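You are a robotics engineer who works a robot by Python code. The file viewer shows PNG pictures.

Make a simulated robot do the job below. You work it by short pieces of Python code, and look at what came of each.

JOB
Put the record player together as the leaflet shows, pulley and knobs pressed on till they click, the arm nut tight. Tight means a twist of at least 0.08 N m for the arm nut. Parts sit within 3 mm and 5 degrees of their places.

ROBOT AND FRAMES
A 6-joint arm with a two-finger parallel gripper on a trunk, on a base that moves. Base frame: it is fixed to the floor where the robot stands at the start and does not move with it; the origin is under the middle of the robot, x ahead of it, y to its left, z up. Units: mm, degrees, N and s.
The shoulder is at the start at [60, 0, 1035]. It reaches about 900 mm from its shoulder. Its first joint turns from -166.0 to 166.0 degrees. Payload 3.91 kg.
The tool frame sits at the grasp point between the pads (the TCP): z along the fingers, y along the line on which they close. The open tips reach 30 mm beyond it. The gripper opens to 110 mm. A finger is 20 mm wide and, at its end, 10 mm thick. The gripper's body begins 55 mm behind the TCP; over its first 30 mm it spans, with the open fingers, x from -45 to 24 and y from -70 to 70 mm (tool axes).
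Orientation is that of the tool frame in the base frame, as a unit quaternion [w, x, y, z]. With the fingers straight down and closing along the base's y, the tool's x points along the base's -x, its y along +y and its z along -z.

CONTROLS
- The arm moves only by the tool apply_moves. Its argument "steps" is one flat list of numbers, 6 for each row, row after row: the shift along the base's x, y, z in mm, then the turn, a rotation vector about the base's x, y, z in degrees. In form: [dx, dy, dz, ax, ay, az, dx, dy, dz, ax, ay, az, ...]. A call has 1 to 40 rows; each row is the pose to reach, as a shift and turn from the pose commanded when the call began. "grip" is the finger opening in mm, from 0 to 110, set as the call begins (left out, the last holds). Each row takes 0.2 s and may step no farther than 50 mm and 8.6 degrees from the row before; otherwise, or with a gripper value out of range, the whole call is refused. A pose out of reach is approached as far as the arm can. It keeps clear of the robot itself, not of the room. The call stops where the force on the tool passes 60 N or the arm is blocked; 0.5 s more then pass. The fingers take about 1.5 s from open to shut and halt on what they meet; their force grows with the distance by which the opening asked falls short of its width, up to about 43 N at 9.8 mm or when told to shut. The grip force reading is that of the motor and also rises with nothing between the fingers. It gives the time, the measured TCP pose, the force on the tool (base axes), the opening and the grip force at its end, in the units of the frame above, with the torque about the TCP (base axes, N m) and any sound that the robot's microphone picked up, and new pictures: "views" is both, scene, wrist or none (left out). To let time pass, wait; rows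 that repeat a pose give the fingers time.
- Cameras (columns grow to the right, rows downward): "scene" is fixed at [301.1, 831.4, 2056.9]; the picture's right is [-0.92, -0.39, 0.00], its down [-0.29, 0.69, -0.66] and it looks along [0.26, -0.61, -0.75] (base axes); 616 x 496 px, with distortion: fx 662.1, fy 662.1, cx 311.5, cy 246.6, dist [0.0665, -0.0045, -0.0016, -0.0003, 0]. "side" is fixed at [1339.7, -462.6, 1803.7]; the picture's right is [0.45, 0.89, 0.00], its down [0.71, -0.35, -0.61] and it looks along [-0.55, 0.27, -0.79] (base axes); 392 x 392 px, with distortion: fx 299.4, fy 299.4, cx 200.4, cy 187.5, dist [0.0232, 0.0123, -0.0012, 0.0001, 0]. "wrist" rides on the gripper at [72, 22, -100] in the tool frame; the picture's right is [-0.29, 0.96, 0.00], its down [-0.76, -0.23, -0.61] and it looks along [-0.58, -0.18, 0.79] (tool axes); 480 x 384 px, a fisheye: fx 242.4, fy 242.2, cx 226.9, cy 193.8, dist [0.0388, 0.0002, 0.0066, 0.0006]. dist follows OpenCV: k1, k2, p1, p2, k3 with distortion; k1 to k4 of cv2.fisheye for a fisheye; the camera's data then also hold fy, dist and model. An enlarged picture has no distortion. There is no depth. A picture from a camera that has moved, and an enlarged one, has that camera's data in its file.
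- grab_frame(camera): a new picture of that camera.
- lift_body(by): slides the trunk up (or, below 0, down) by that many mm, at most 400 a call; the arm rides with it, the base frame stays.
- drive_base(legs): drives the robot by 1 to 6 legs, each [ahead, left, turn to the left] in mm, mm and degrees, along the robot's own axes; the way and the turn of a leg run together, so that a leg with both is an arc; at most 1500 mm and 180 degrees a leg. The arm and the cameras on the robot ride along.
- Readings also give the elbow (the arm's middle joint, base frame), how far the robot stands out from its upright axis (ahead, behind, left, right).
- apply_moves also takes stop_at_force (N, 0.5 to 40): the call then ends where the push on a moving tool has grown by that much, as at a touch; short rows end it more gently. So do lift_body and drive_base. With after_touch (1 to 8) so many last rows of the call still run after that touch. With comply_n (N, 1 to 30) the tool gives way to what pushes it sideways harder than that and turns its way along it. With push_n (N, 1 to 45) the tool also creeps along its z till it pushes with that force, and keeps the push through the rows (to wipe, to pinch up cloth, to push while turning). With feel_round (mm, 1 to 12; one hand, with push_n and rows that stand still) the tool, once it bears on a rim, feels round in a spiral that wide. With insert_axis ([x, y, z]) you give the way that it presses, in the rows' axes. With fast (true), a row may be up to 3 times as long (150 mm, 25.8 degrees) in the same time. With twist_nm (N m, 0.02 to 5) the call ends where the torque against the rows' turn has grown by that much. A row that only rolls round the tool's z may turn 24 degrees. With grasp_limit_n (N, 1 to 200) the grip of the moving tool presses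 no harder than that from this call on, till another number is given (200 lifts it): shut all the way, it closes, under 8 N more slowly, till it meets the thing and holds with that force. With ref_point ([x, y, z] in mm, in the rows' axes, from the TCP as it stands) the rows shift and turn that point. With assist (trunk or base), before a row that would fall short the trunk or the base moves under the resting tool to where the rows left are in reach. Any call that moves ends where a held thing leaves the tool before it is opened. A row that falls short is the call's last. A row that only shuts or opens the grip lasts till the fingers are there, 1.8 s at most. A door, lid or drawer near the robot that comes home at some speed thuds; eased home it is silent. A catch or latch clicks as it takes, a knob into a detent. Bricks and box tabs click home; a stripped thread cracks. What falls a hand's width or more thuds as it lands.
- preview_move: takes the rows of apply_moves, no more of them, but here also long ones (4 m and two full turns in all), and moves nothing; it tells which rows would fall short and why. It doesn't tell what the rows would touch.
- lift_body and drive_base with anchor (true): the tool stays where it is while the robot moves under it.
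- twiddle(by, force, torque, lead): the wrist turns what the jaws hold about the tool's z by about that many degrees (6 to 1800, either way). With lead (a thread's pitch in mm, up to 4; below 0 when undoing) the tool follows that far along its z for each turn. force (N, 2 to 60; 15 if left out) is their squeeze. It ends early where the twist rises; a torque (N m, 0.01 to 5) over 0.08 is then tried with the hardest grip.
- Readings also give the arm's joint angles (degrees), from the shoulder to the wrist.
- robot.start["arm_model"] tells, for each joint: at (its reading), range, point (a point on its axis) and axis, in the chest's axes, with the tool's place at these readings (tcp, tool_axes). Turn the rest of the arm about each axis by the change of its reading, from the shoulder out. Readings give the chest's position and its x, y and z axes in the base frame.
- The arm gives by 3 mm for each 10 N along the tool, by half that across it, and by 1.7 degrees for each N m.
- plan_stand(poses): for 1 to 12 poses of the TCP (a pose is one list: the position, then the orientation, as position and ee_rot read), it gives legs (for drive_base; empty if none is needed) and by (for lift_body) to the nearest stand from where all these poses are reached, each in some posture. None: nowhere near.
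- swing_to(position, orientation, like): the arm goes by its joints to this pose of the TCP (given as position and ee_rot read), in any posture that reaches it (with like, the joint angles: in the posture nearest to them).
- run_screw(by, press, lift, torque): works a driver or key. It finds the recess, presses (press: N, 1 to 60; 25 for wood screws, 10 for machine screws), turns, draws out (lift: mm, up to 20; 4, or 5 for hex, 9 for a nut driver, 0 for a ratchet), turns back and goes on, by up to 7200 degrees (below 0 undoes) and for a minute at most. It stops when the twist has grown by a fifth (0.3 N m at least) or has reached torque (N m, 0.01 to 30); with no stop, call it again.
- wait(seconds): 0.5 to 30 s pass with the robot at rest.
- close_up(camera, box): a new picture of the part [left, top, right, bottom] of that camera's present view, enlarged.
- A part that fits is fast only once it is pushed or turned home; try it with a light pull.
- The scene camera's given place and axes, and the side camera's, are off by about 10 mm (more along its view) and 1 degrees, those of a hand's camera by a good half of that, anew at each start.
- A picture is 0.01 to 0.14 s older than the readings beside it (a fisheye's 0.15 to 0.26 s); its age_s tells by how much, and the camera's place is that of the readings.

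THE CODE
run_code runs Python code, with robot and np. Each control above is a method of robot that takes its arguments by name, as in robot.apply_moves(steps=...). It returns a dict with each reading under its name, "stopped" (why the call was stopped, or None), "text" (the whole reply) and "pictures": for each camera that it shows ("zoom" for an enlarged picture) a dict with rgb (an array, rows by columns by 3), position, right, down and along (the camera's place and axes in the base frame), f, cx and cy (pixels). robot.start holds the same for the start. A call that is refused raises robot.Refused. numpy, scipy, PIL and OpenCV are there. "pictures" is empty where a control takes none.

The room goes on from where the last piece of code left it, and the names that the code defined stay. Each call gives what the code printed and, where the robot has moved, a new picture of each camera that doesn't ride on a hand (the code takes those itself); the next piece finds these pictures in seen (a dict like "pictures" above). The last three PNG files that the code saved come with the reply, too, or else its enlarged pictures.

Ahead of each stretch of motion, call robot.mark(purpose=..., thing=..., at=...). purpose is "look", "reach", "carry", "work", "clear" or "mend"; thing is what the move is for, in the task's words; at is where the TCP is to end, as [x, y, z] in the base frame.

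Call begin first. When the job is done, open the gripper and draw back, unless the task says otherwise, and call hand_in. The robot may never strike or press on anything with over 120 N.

Request:
begin()

```text
The code runs in /workdir/runs/start0.
time_s: 0.0
position: [277.5, -284.9, 1100.4]
ee_rot: [0.0, 0.001, 1.0, 0.0]
contact_force: [0.1, 0.0, 0.1]
moment: [-0.03, 0.01, 0.01]
finger_gap: 110.0
grip_force: 0.0
joint angles: [52.7, 10.1, 0.0, 91.0, 0.0, 78.9, -52.7]
elbow: [82.5, -26.8, 1399.4]
trunk travel left (down, up): [-475.0, 115.0]
robot x, y, heading: [0.0, -1.2, -0.0]
stands out: [331.0, 296.0, 296.0, 355.0]
chest position: [0.4, 0.2, 1035.5]
chest axes: [[1.0, 0.0, -0.0001], [0.0, 1.0, 0.0001], [0.0001, -0.0001, 1.0]]
at 0 s; pictures: scene, side
```

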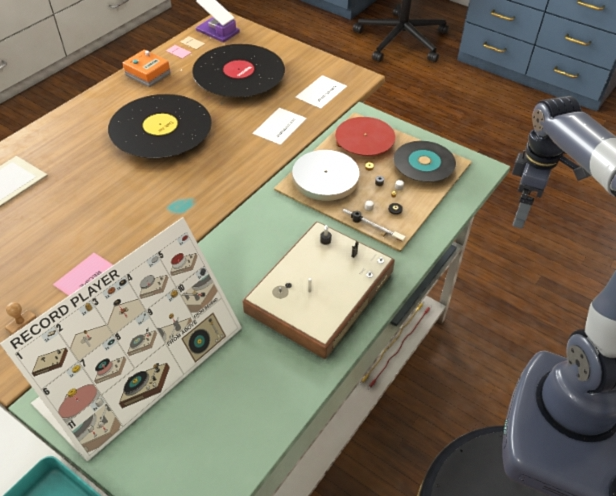

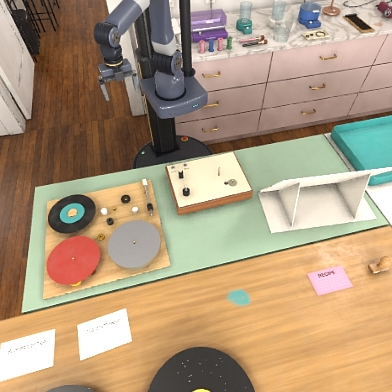

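```python
print(robot.start.keys())
print(robot.start['arm_model'])
from PIL import Image
def sv(p,name):
    Image.fromarray(np.asarray(p['rgb']).astype(np.uint8)).save(name)
def cu(cam,box,name):
    r=robot.close_up(camera=cam,box=box)
    p=list(r['pictures'].values())[0]
    sv(p,name); return p
p=cu('scene',[0,215,250,465],'a.png'); print(p['rgb'].shape,{k:v for k,v in p.items() if k!='rgb'})
pb=cu('scene',[270,100,480,260],'b.png')
pc=cu('scene',[235,210,405,365],'c.png')
```

```text
dict_keys(['stopped', 'text', 'time_s', 'position', 'ee_rot', 'contact_force', 'moment', 'finger_gap', 'grip_force', 'joint angles', 'elbow', 'trunk travel left (down, up)', 'robot x, y, heading', 'stands out', 'chest position', 'chest axes', 'pictures', 'arm_model'])
{'at': [52.71, 10.08, 0.0, 91.01, 0.0, 78.9, -52.71], 'range': [[-164.0, 164.0], [-84.0, 118.0], [0.0, 0.0], [2.0, 152.0], [-164.0, 164.0], [-115.0, 115.0], [-172.0, 172.0]], 'point': [[59.9, 0.1, -165.5], [59.9, 0.1, 0.2], [71.5, -15.1, 107.7], [80.6, -27.1, 363.8], [141.0, -106.5, 313.7], [276.8, -284.8, 269.8], [276.8, -284.9, 199.8]], 'axis': [[0.0001, -0.0001, -1.0], [0.7956, 0.6058, 0.0], [0.0, 0.0, 0.0], [0.7956, 0.6058, 0.0], [0.5945, -0.7807, -0.1923], [0.7956, 0.6058, 0.0], [0.0001, -0.0002, -1.0]], 'slides': [False, False, False, False, False, False, False], 'tcp': [276.9, -284.9, 64.8], 'tool_axes': [[-1.0, -0.0001, -0.0001], [-0.0001, 1.0, -0.0002], [0.0001, -0.0002, -1.0]]}
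(500, 616, 3) {'position': array([ 301.1,  831.4, 2056.9]), 'right': array([-0.9211, -0.3894,  0.    ]), 'down': array([-0.2912,  0.6887, -0.6641]), 'along': array([ 0.2586, -0.6116, -0.7477]), 'f': 1332.9, 'cx': 620.9, 'cy': 63.4, 'age_s': 0.075}
at 0 s; pictures: a.png, b.png, c.png
```

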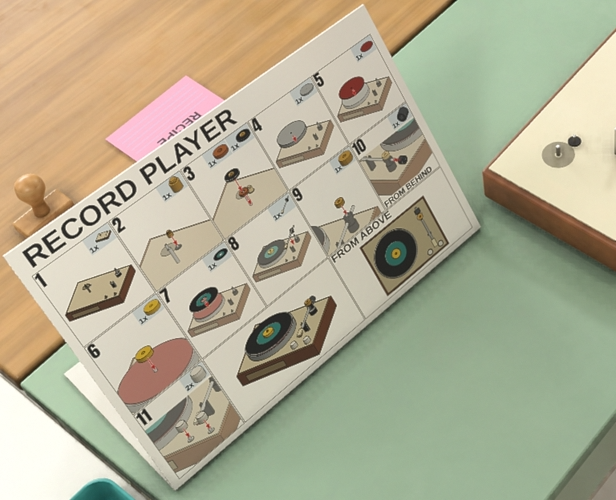

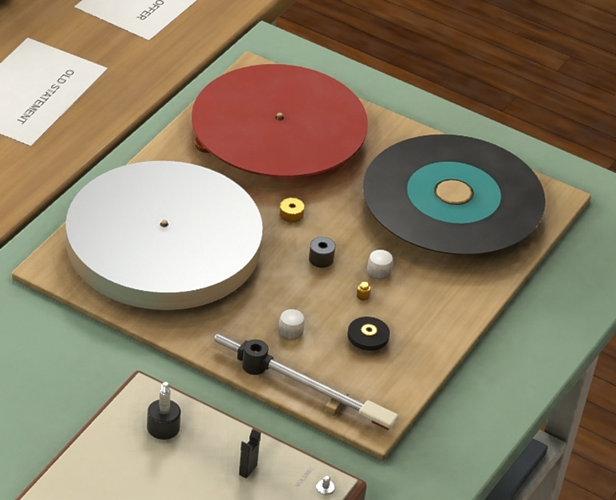

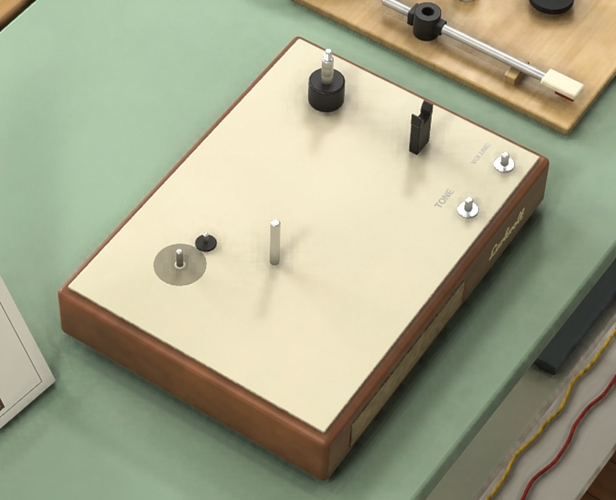

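```python
def up(name,s=2):
    im=Image.open(name); im.resize((im.width*s,im.height*s),Image.LANCZOS).save(name)
cu('scene',[10,290,100,380],'a.png');up('a.png')
cu('scene',[70,255,150,335],'b.png');up('b.png')
cu('scene',[120,225,210,315],'c.png');up('c.png')
```

```text
at 0 s; pictures: a.png, b.png, c.png
```

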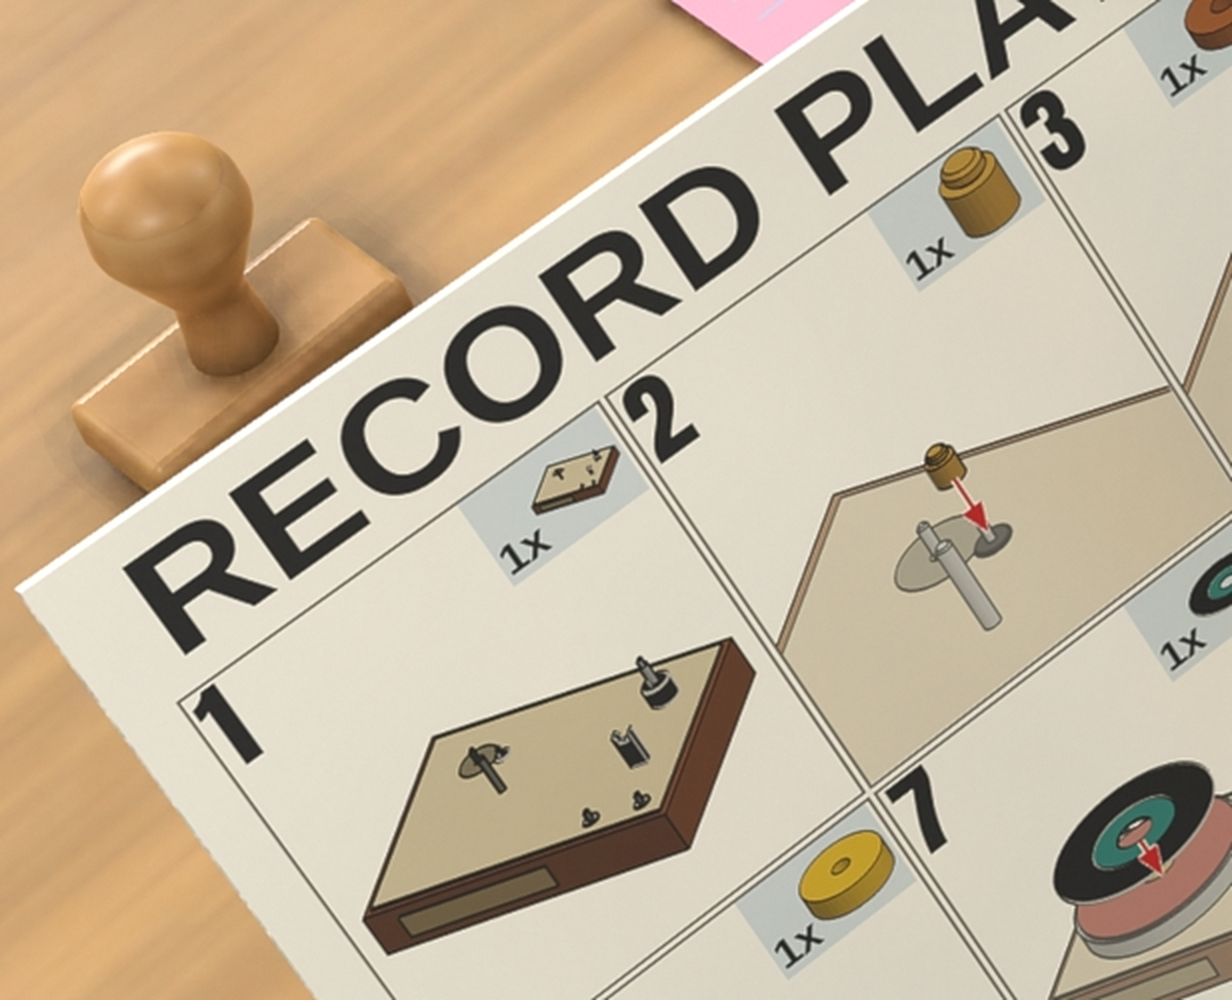

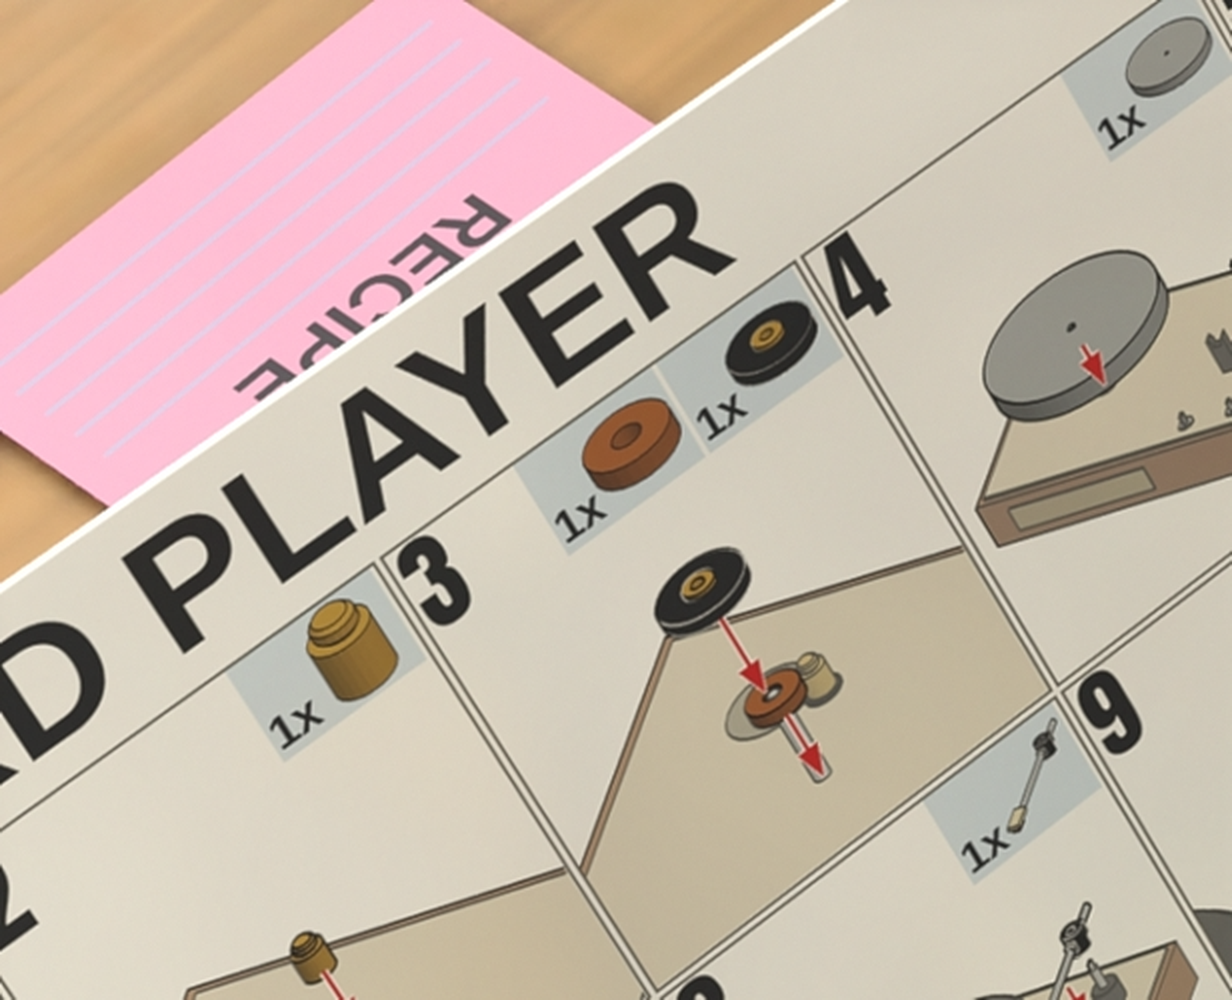

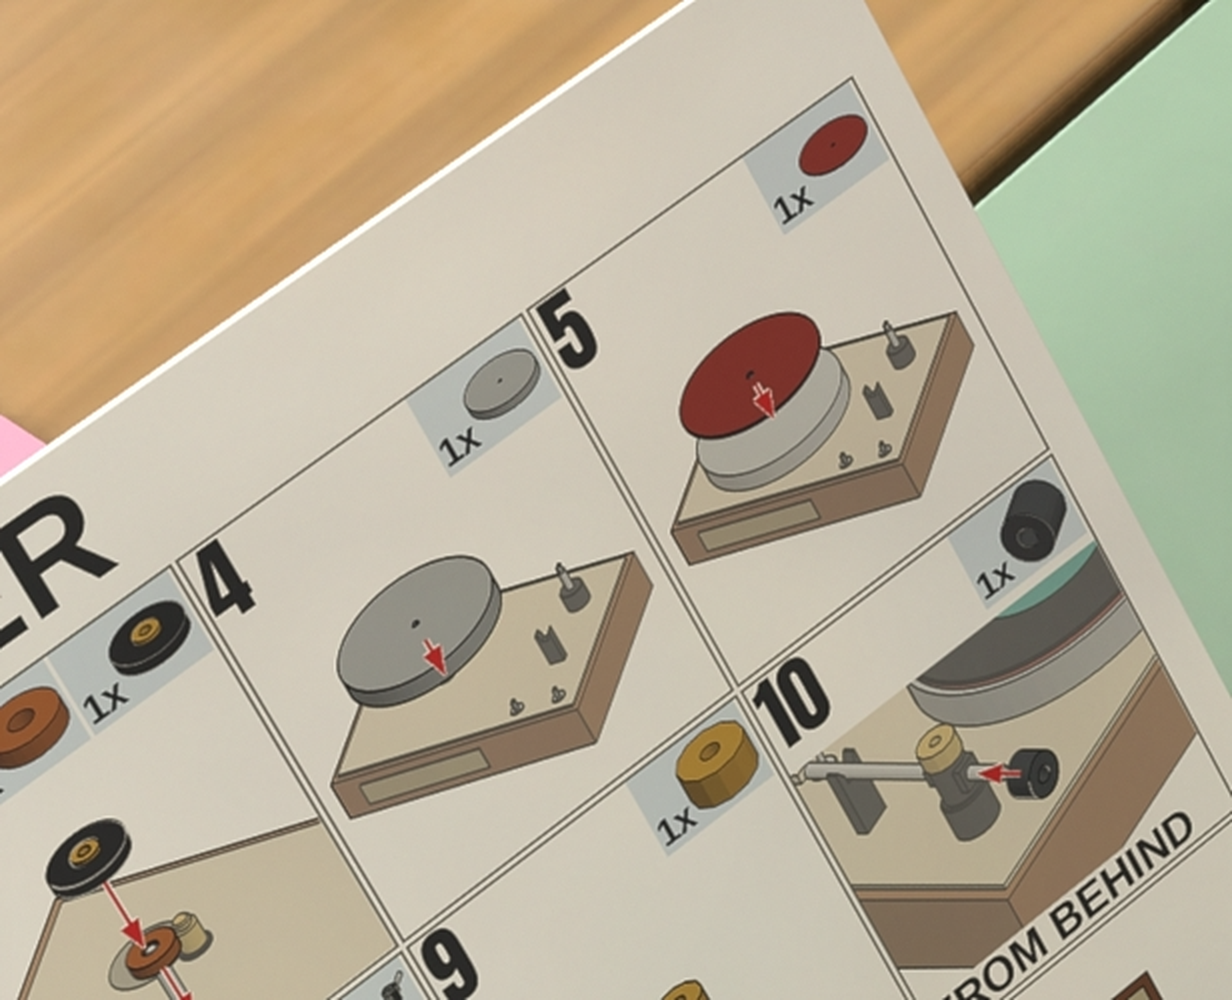

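```python
cu('scene',[35,315,125,405],'a.png');up('a.png')
cu('scene',[100,280,190,370],'b.png');up('b.png')
cu('scene',[145,255,235,345],'c.png');up('c.png')
```

```text
at 0 s; pictures: a.png, b.png, c.png
```

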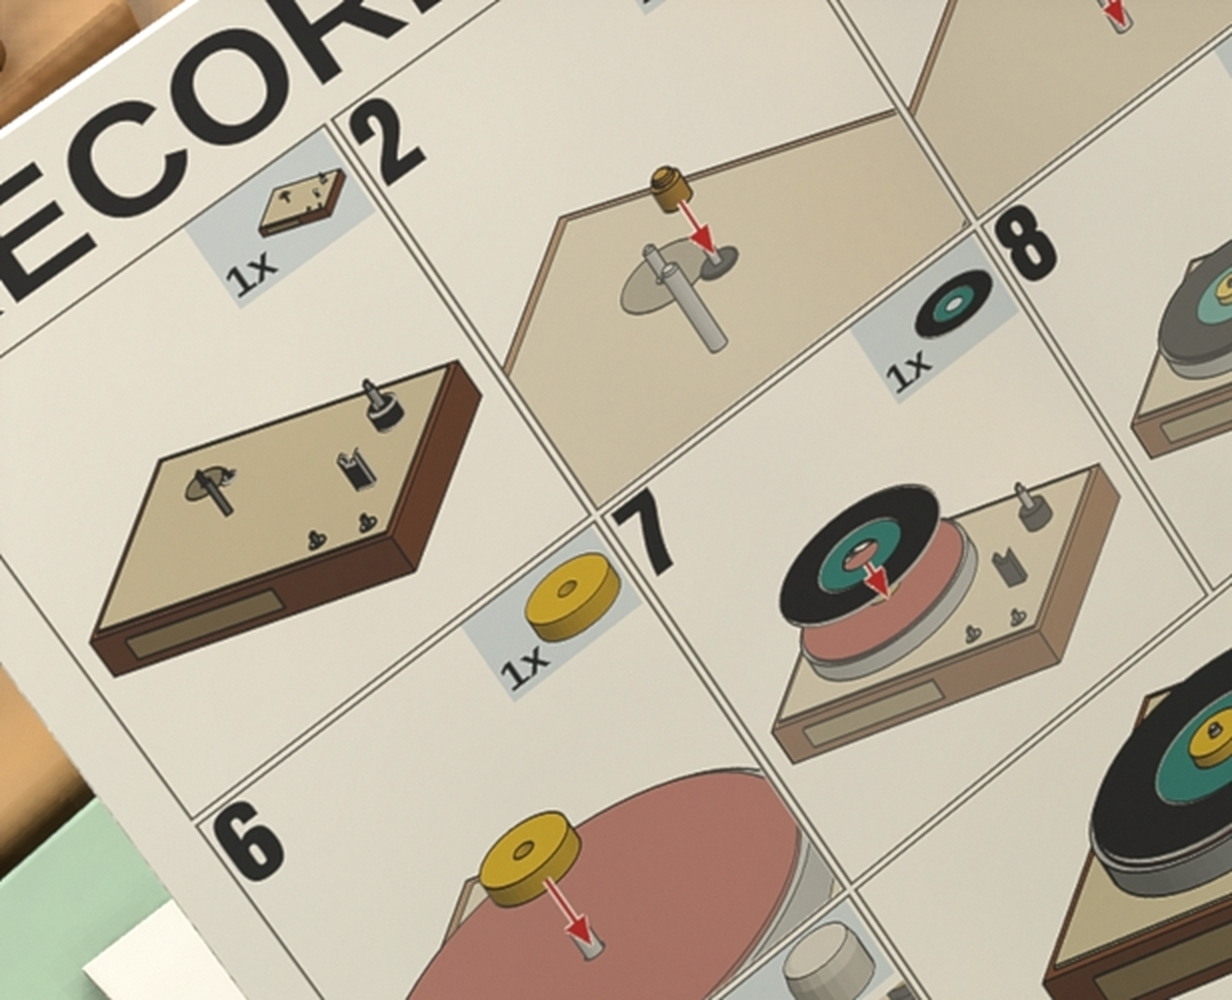

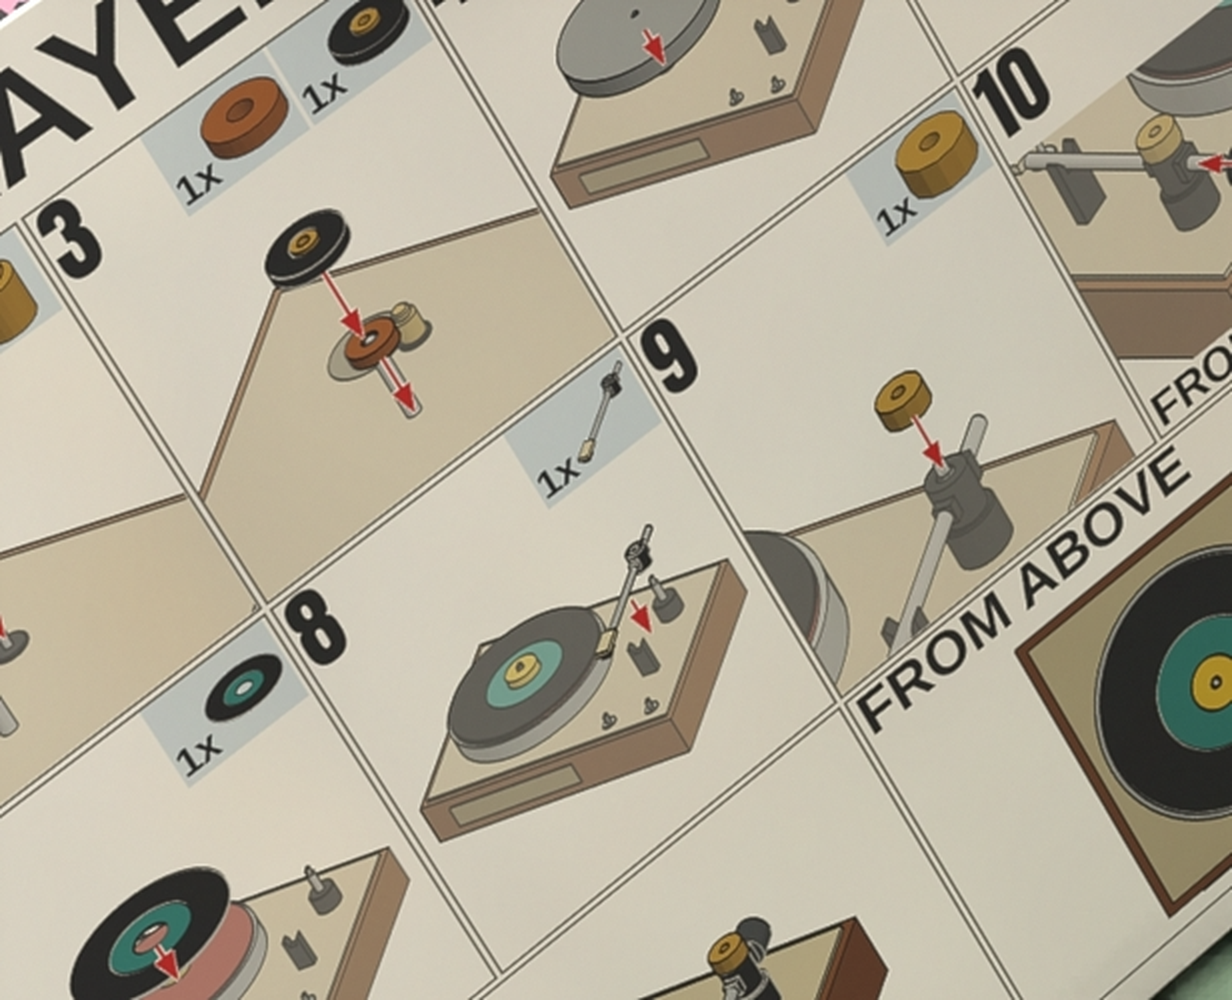

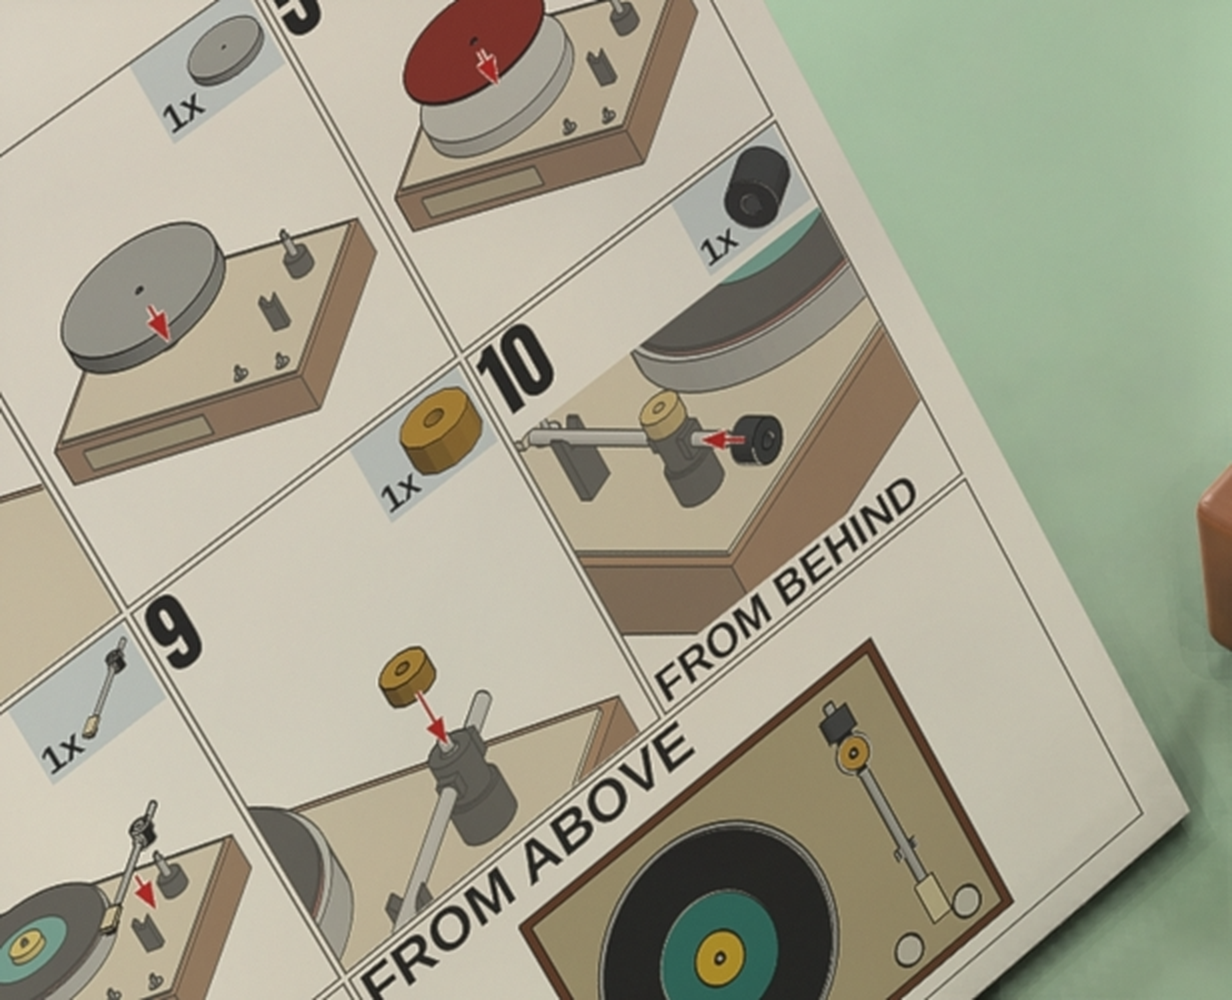

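```python
cu('scene',[50,375,140,465],'a.png');up('a.png')
cu('scene',[105,340,195,430],'b.png');up('b.png')
cu('scene',[155,295,245,385],'c.png');up('c.png')
```

```text
at 0 s; pictures: a.png, b.png, c.png
```

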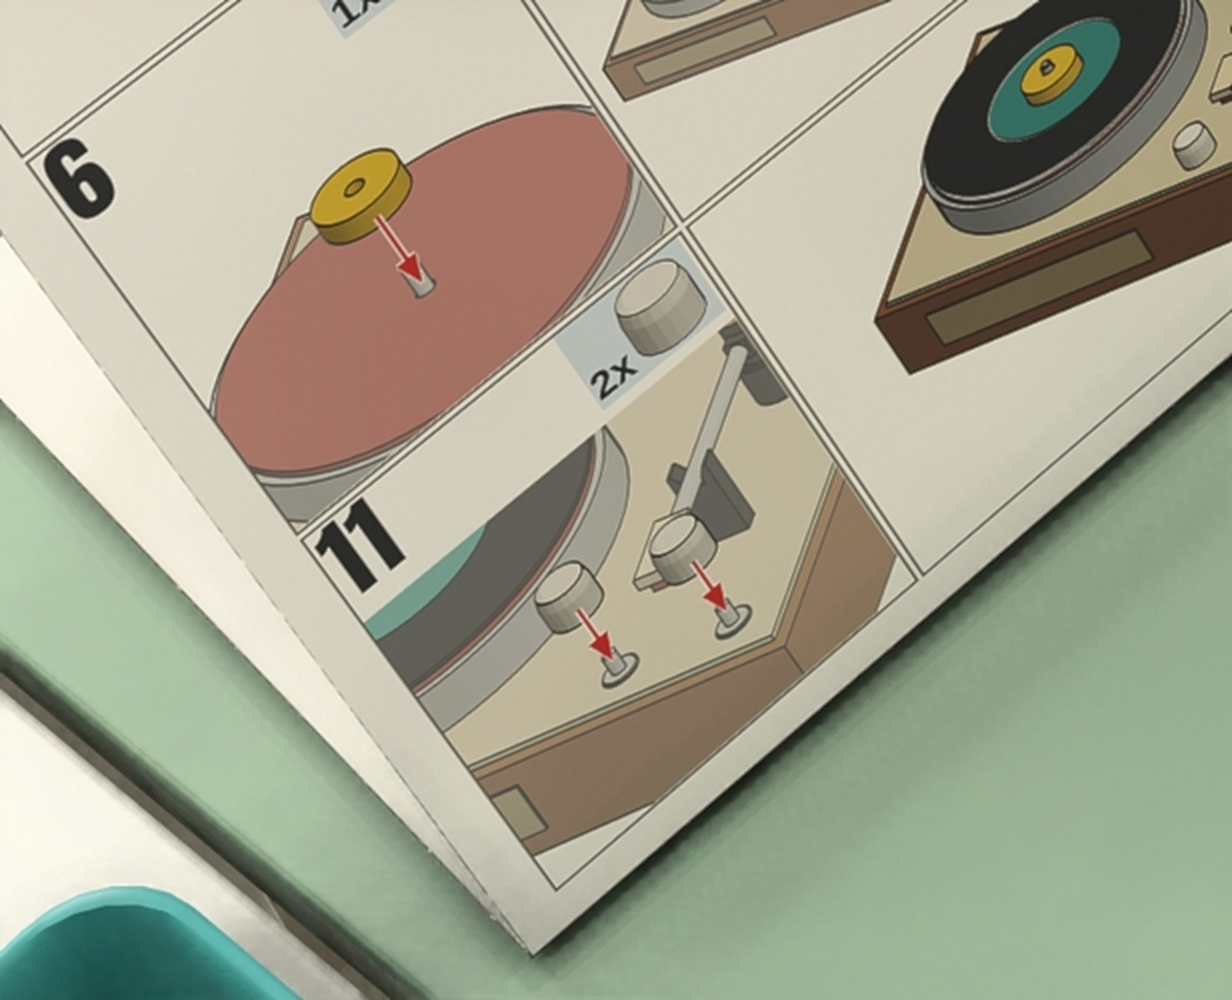

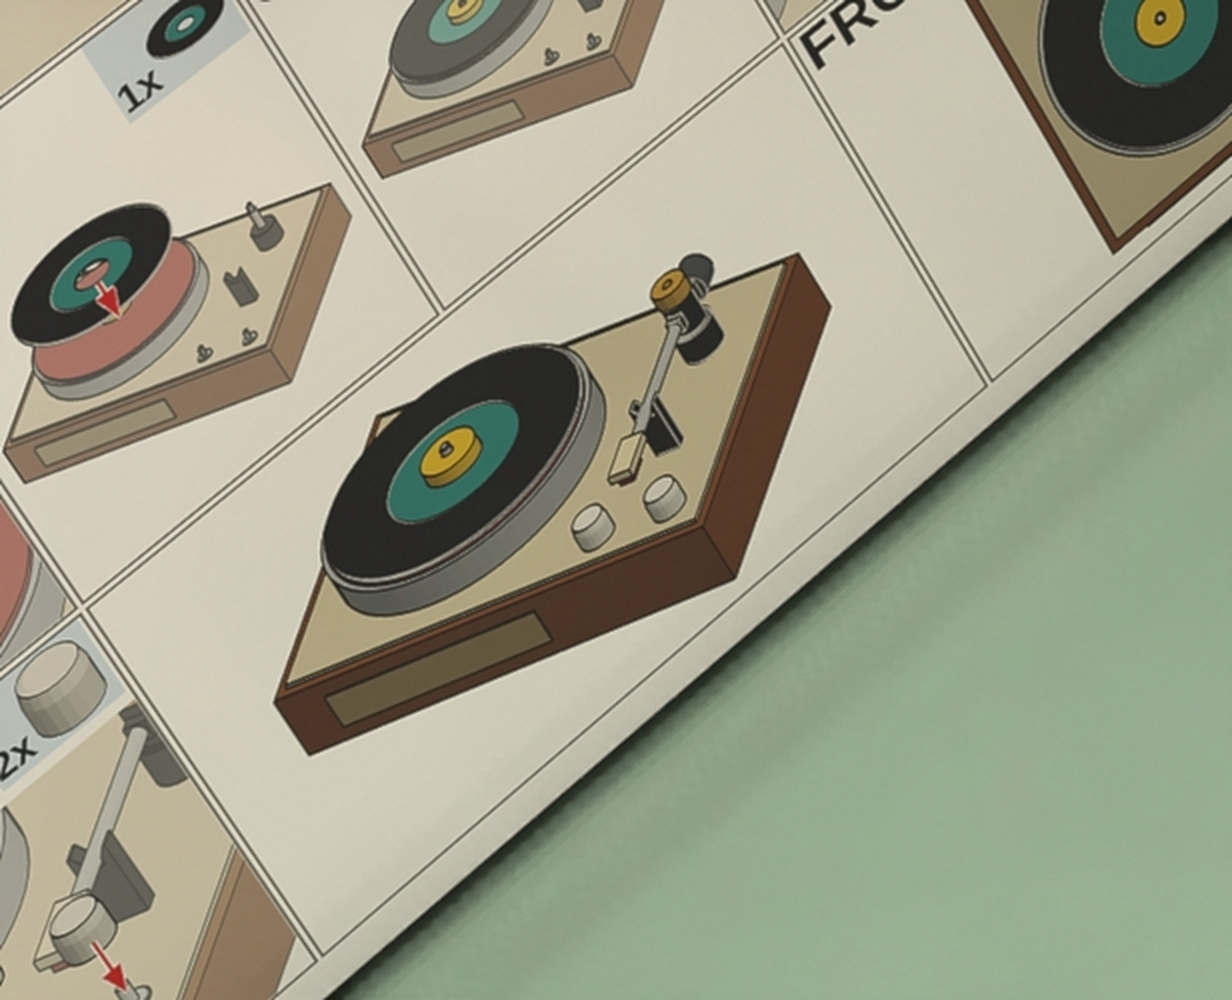

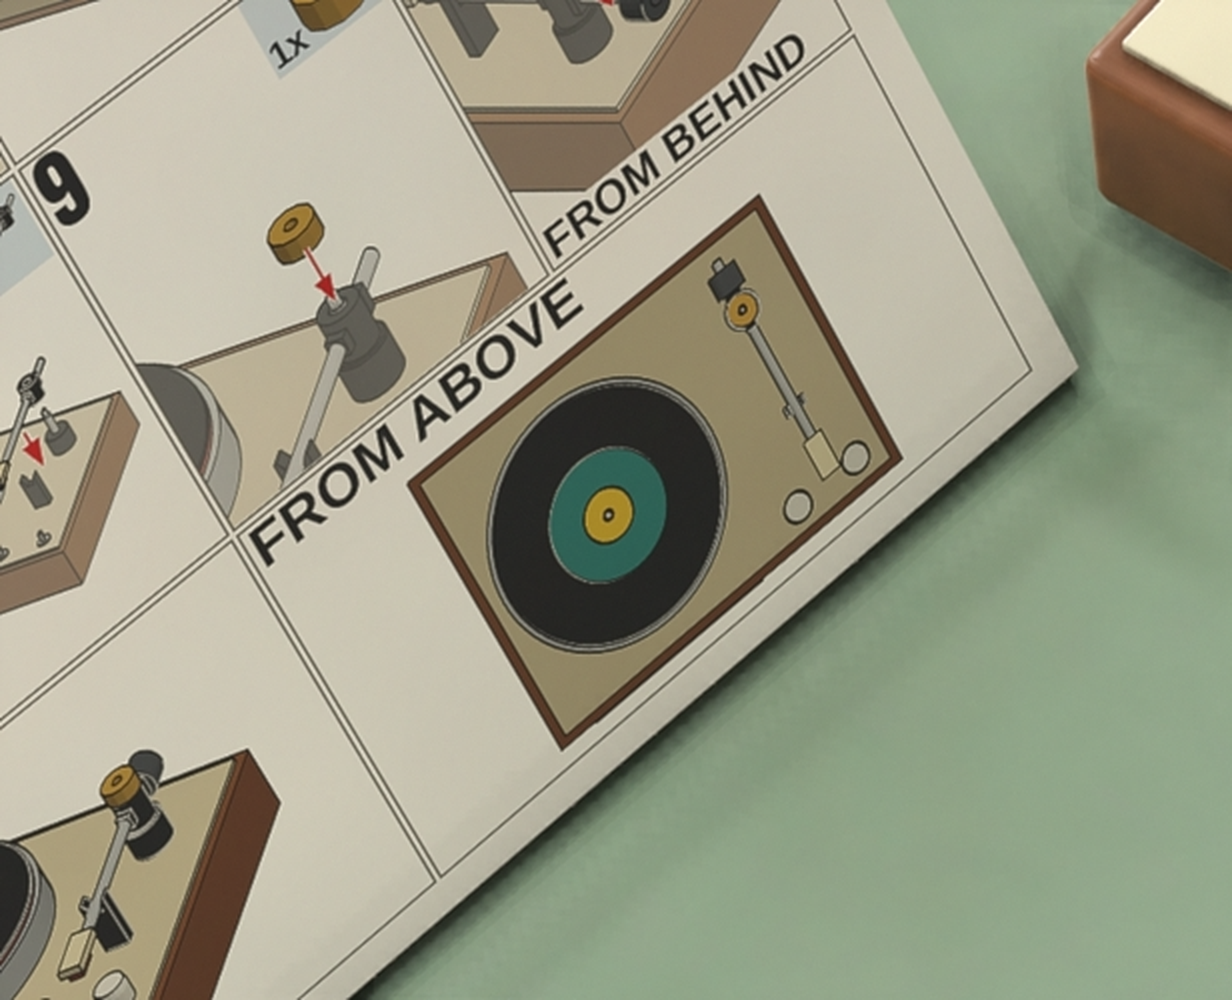

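```python
s1=cu('side',[35,170,175,310],'a.png');up('a.png')
s2=cu('side',[160,140,260,220],'b.png');up('b.png')
s3=cu('scene',[325,140,425,240],'c.png');up('c.png')
for s in (s1,s2,s3): print(s['rgb'].shape,{k:v for k,v in s.items() if k!='rgb'})
```

```text
(392, 392, 3) {'position': array([1339.7, -462.6, 1803.7]), 'right': array([0.4471, 0.8945, 0.    ]), 'down': array([ 0.7092, -0.3545, -0.6094]), 'along': array([-0.5451,  0.2725, -0.7929]), 'f': 840.5, 'cx': 461.7, 'cy': 49.0, 'age_s': 0.075}
(392, 392, 3) {'position': array([1339.7, -462.6, 1803.7]), 'right': array([0.4471, 0.8945, 0.    ]), 'down': array([ 0.7092, -0.3545, -0.6094]), 'along': array([-0.5451,  0.2725, -0.7929]), 'f': 1175.1, 'cx': 158.3, 'cy': 225.3, 'age_s': 0.075}
(500, 616, 3) {'position': array([ 301.1,  831.4, 2056.9]), 'right': array([-0.9211, -0.3894,  0.    ]), 'down': array([-0.2912,  0.6887, -0.6641]), 'along': array([ 0.2586, -0.6116, -0.7477]), 'f': 3321.5, 'cx': -10.0, 'cy': 533.4, 'age_s': 0.075}
at 0 s; pictures: a.png, b.png, c.png
```

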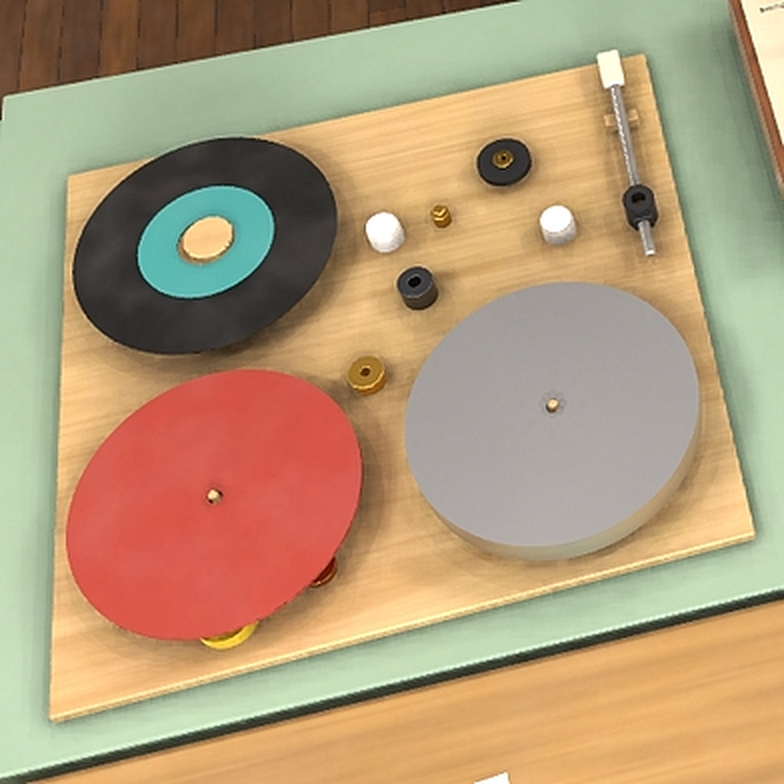

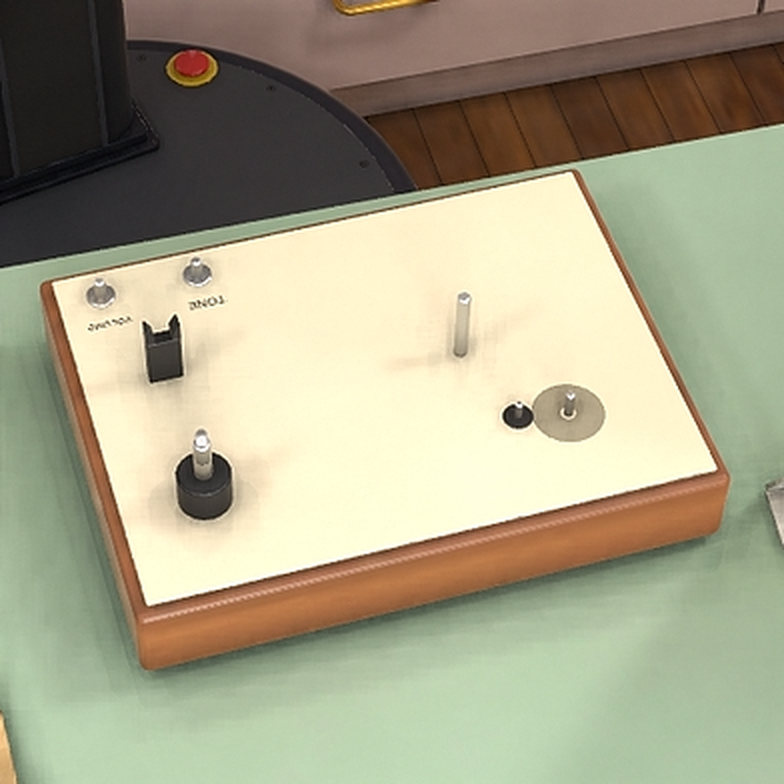

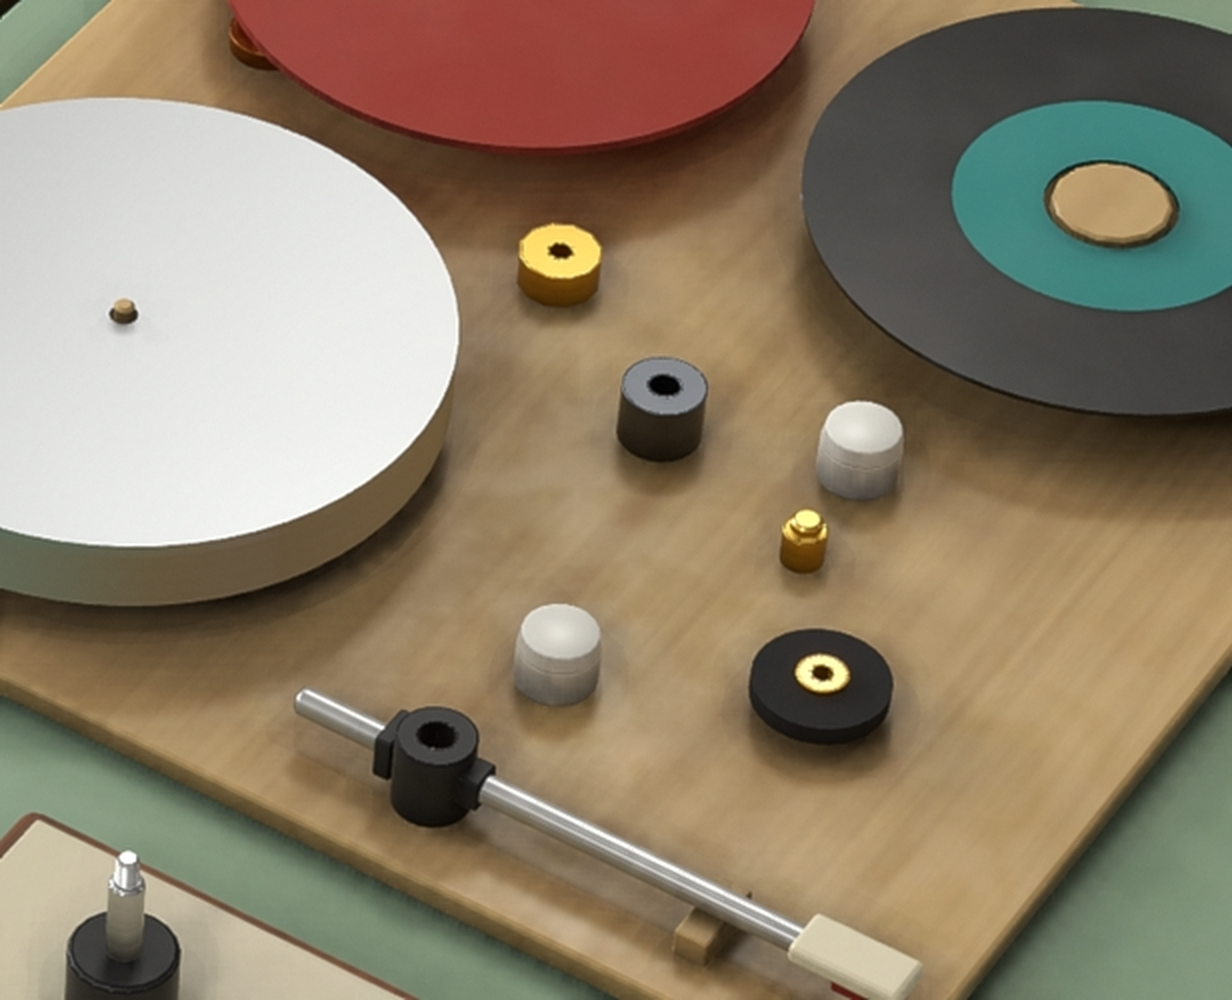

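```python
import cv2
from scipy.spatial.transform import Rotation as Rot
np.set_printoptions(precision=2,suppress=True,linewidth=150)
def ray(p,u,v):
    d=np.array(p['right'])*(u-p['cx'])/p['f']+np.array(p['down'])*(v-p['cy'])/p['f']+np.array(p['along'])
    return np.array(p['position'],float),d/np.linalg.norm(d)
def tri(rays):
    A=np.zeros((3,3));b=np.zeros(3)
    for o,d in rays:
        M=np.eye(3)-np.outer(d,d);A+=M;b+=M@o
    x=np.linalg.solve(A,b)
    return x,[np.linalg.norm(np.cross(x-o,d)) for o,d in rays]
h=lambda u,v:((u+.5)/2-.5,(v+.5)/2-.5)
pts={
'platter':((s3,h(124,314)),(s1,h(553,405))),
'record':((s3,h(1112,203)),(s1,h(207,238))),
'mat':((pb,(279.5,117)),(s1,h(214,496))),
'nut':((s3,h(560,250)),(s1,h(366,371))),
'cw':((s3,h(664,385)),(s1,h(415,282))),
'knobA':((s3,h(862,425)),(s1,h(382,226))),
'knobB':((s3,h(560,628)),(s1,h(557,219))),
'pulley':((s3,h(807,518)),(s1,h(440,210))),
'idler':((s3,h(822,673)),(s1,h(503,158))),
'armhub':((s3,h(437,734)),(s1,h(638,197))),
'armtail':((s3,h(300,700)),(s1,h(649,253))),
'armhead':((s3,h(855,950)),(s1,h(610,68))),
'boardc1':((pb,(13,273)),(s1,h(753,536))),
'boardc2':((pb,(383,455)),(s1,h(645,56))),
'boardc3':((pb,(590,198)),(s1,h(68,176))),
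'boardc4':((pb,(247,52)),(s1,h(51,716))),
'spindle':((pc,(275.5,221)),(s2,h(464,296))),
'spindle0':((pc,(275,262)),(s2,h(461,353))),
'motor':((pc,(206,235)),(s2,h(519,403))),
'idlerpin':((pc,(179,251)),(s2,h(571,394))),
'post':((pc,(328,51)),(s2,h(201,434))),
'vol':((pc,(505,154)),(s2,h(99,281))),
'tone':((pc,(469,199)),(s2,h(196,260))),
'pl1':((pc,(299,39)),(s2,h(146,605))),
'pl2':((pc,(540,157)),(s2,h(52,282))),
'pl3':((pc,(325,432)),(s2,h(574,171))),
'pl4':((pc,(68,288)),(s2,h(718,470))),
}
P0={}
for k,v in pts.items():
    x,e=tri([ray(p,*uv) for p,uv in v]);P0[k]=x;print(k,x,np.round(e,1))
s4=cu('side',[40,250,105,305],'a.png');up('a.png')
s5=cu('scene',[320,105,405,180],'b.png');up('b.png')
```

```text
platter [ 792.64 -447.18  831.95] [6.6 6.6]
record [ 558.31 -617.97  818.1 ] [9.3 9.3]
mat [ 751.68 -655.86  818.79] [7.8 7.8]
nut [ 699.51 -549.14  805.83] [7.7 7.7]
cw [ 651.92 -500.25  812.63] [7.9 7.9]
knobA [ 596.72 -507.87  811.61] [8.3 8.3]
knobB [ 646.15 -396.96  813.63] [7.2 7.2]
pulley [ 599.72 -467.98  809.67] [7.7 7.7]
idler [ 576.92 -413.62  809.65] [8.5 8.5]
armhub [ 659.88 -340.07  821.38] [7.7 7.7]
armtail [ 700.36 -348.23  810.7 ] [8.2 8.2]
armhead [ 536.86 -316.41  814.82] [8.4 8.4]
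boardc1 [ 913.27 -364.88  794.68] [4.9 4.9]
boardc2 [ 521.2  -285.69  795.29] [7.9 7.9]
boardc3 [ 437.53 -700.32  787.96] [12.2 12.2]
boardc4 [ 831.05 -778.15  790.34] [7.3 7.3]
spindle [664.67 -34.53 895.03] [6.4 6.4]
spindle0 [664.77 -33.77 849.27] [6.4 6.4]
motor [715.83 -28.38 861.15] [6.4 6.4]
idlerpin [725.75  -3.99 866.19] [6.2 6.2]
post [ 690.49 -194.86  901.16] [6.4 6.4]
vol [ 544.03 -187.22  860.04] [8.2 8.2]
tone [ 553.91 -134.94  861.08] [7.9 7.9]
pl1 [ 734.82 -247.    845.92] [6.7 6.7]
pl2 [ 521.86 -206.36  846.37] [8.4 8.4]
pl3 [577.45  86.32 851.06] [6.4 6.4]
pl4 [790.27  45.69 849.42] [5.5 5.5]
at 0 s; pictures: a.png, b.png
```

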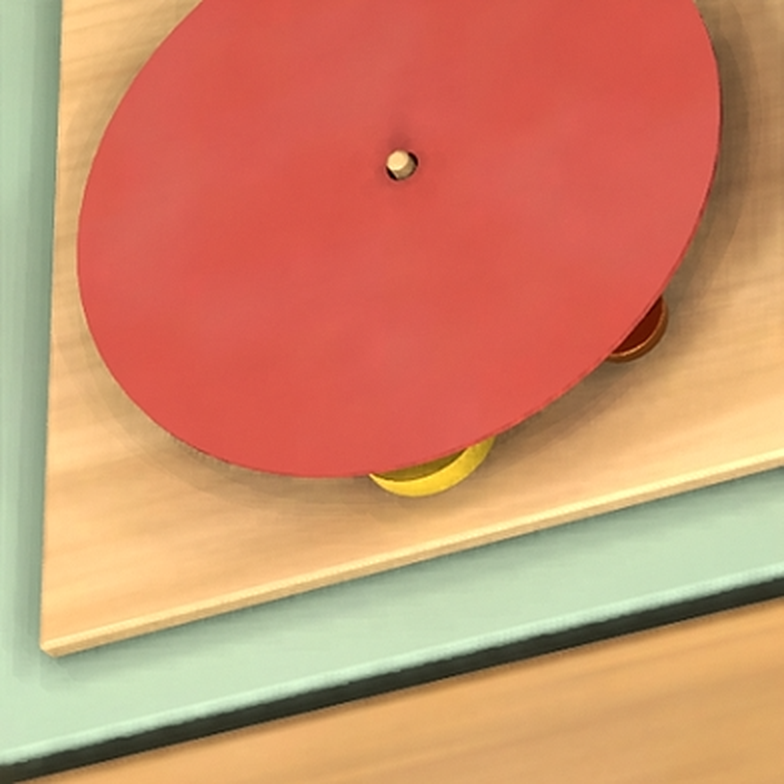

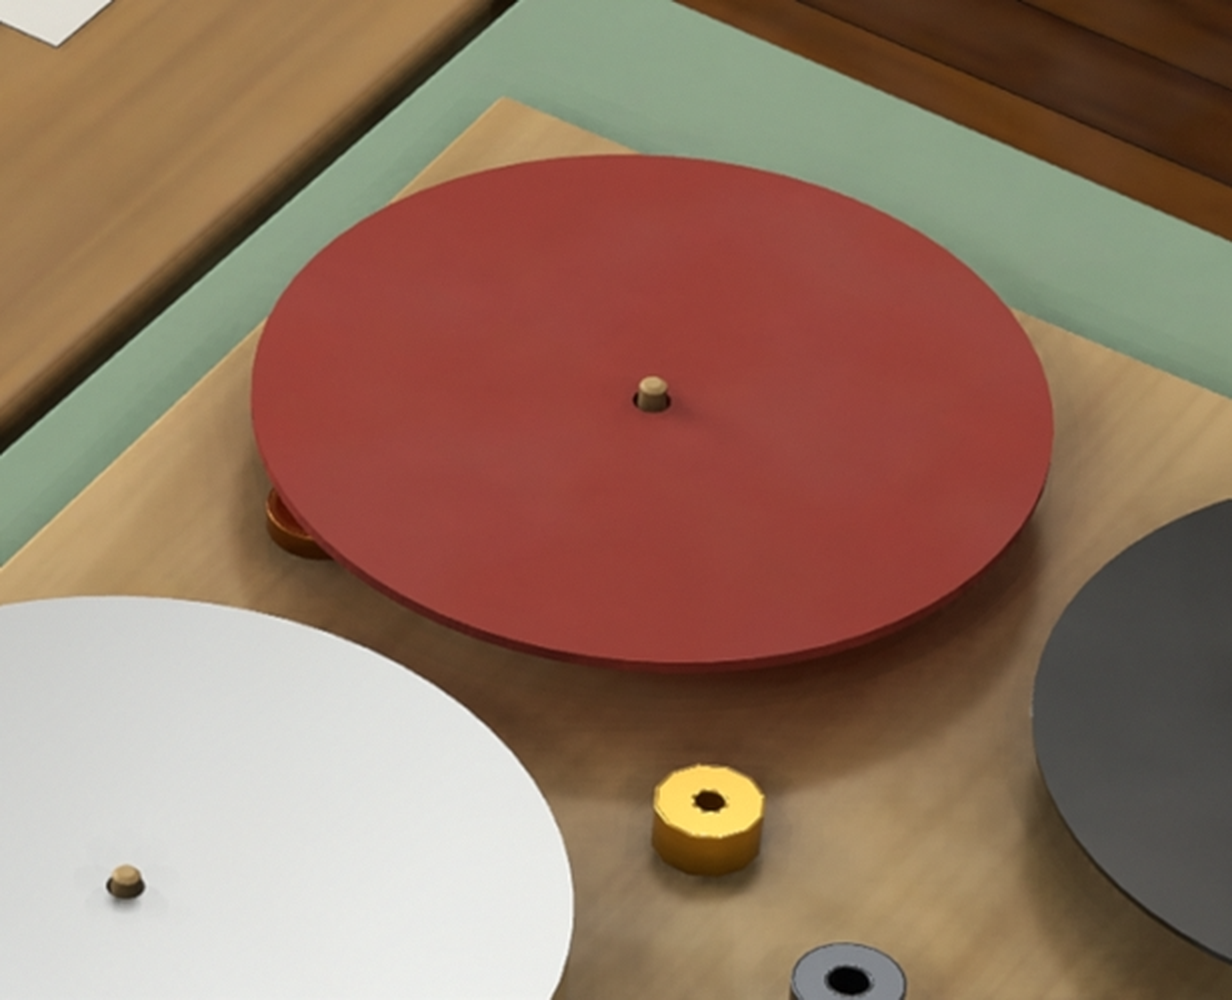

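```python
s5z=s5
from scipy.optimize import least_squares
def onz(p,u,v,z):
    o,d=ray(p,u,v);return o+d*(z-o[2])/d[2]
def circ(P):
    P=np.array(P)[:,:2];A=np.c_[2*P,np.ones(len(P))];s=np.linalg.lstsq(A,(P**2).sum(1),rcond=None)[0]
    return s[:2],np.sqrt(s[2]+s[0]**2+s[1]**2)
print('mat',circ([onz(s5,*h(*q),816) for q in [(252,390),(640,155),(1053,425),(680,662),(400,595),(930,600),(380,205)]]),onz(s5,*h(652,400),816))
print('mat side',circ([onz(s4,*h(*q),816) for q in [(77,260),(310,477),(720,120),(600,365),(195,0)]]),onz(s4,*h(402,165),816))
print('washer scene',circ([onz(s5,*h(*q),798) for q in [(272,492),(267,510),(280,530),(305,541)]]))
print('washer side',circ([onz(s4,*h(*q),798) for q in [(661,298),(667,315),(655,338),(630,353),(608,356)]]))
print('adapter side',circ([onz(s4,*h(*q),801) for q in [(372,474),(400,481),(435,477),(465,460),(480,442)]]))
print('platter',circ([onz(s1,*h(*q),829) for q in [(405,430),(570,282),(699,390),(520,546),(650,495)]]))
print('record',circ([onz(s1,*h(*q),818) for q in [(73,265),(240,138),(337,220),(165,353),(290,305)]]))
print('rec hole',circ([onz(s3,*h(*q),818) for q in [(1045,200),(1110,161),(1179,208),(1115,248)]]))
for k,(a,b,z) in {'nut':((518,255),(601,255),805),'cw':((621,385),(707,385),812),'knob':((817,465),(902,465),800),'pulley':((780,545),(826,545),803),'idler':((750,680),(892,680),805),'hub':((396,735),(478,735),821)}.items():
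    print(k,np.linalg.norm(onz(s3,*h(*a),z)-onz(s3,*h(*b),z)))
g1=cu('scene',[485,130,585,240],'a.png');up('a.png')
g2=cu('side',[85,45,150,110],'b.png');up('b.png')
r=robot.grab_frame(camera='wrist');w0=r['pictures']['wrist'];sv(w0,'c.png');up('c.png');print({k:v for k,v in w0.items() if k!='rgb'})
```

```text
mat (array([ 756.09, -649.08]), np.float64(87.93915786264317)) [ 755.71 -648.92  816.  ]
mat side (array([ 744.02, -661.  ]), np.float64(90.71335204372195)) [ 743.73 -661.14  816.  ]
washer scene (array([ 816.69, -606.93]), np.float64(11.960829500740667))
washer side (array([ 809.02, -617.6 ]), np.float64(10.888721080460902))
adapter side (array([ 811.78, -674.74]), np.float64(20.117391754836213))
platter (array([ 785.82, -452.06]), np.float64(92.99494673801928))
record (array([ 550.11, -625.43]), np.float64(88.29572216102179))
rec hole (array([ 562.49, -606.03]), np.float64(18.687817936499027))
nut 23.469262313251598
cw 23.71907512010596
knob 23.39390349613223
pulley 12.484776212700222
idler 37.7460256750013
hub 21.3528256454843
{'position': array([ 206.2, -263.5, 1197.5]), 'right': array([ 0.29,  0.96, -0.  ]), 'down': array([ 0.76, -0.23,  0.61]), 'along': array([ 0.58, -0.18, -0.79]), 'f': 242.4, 'cx': 226.9, 'cy': 193.8, 'fy': 242.2, 'dist': array([0.04, 0.  , 0.01, 0.  ]), 'model': 'fisheye', 'age_s': 0.211}
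at 0 s; pictures: a.png, b.png, c.png
```

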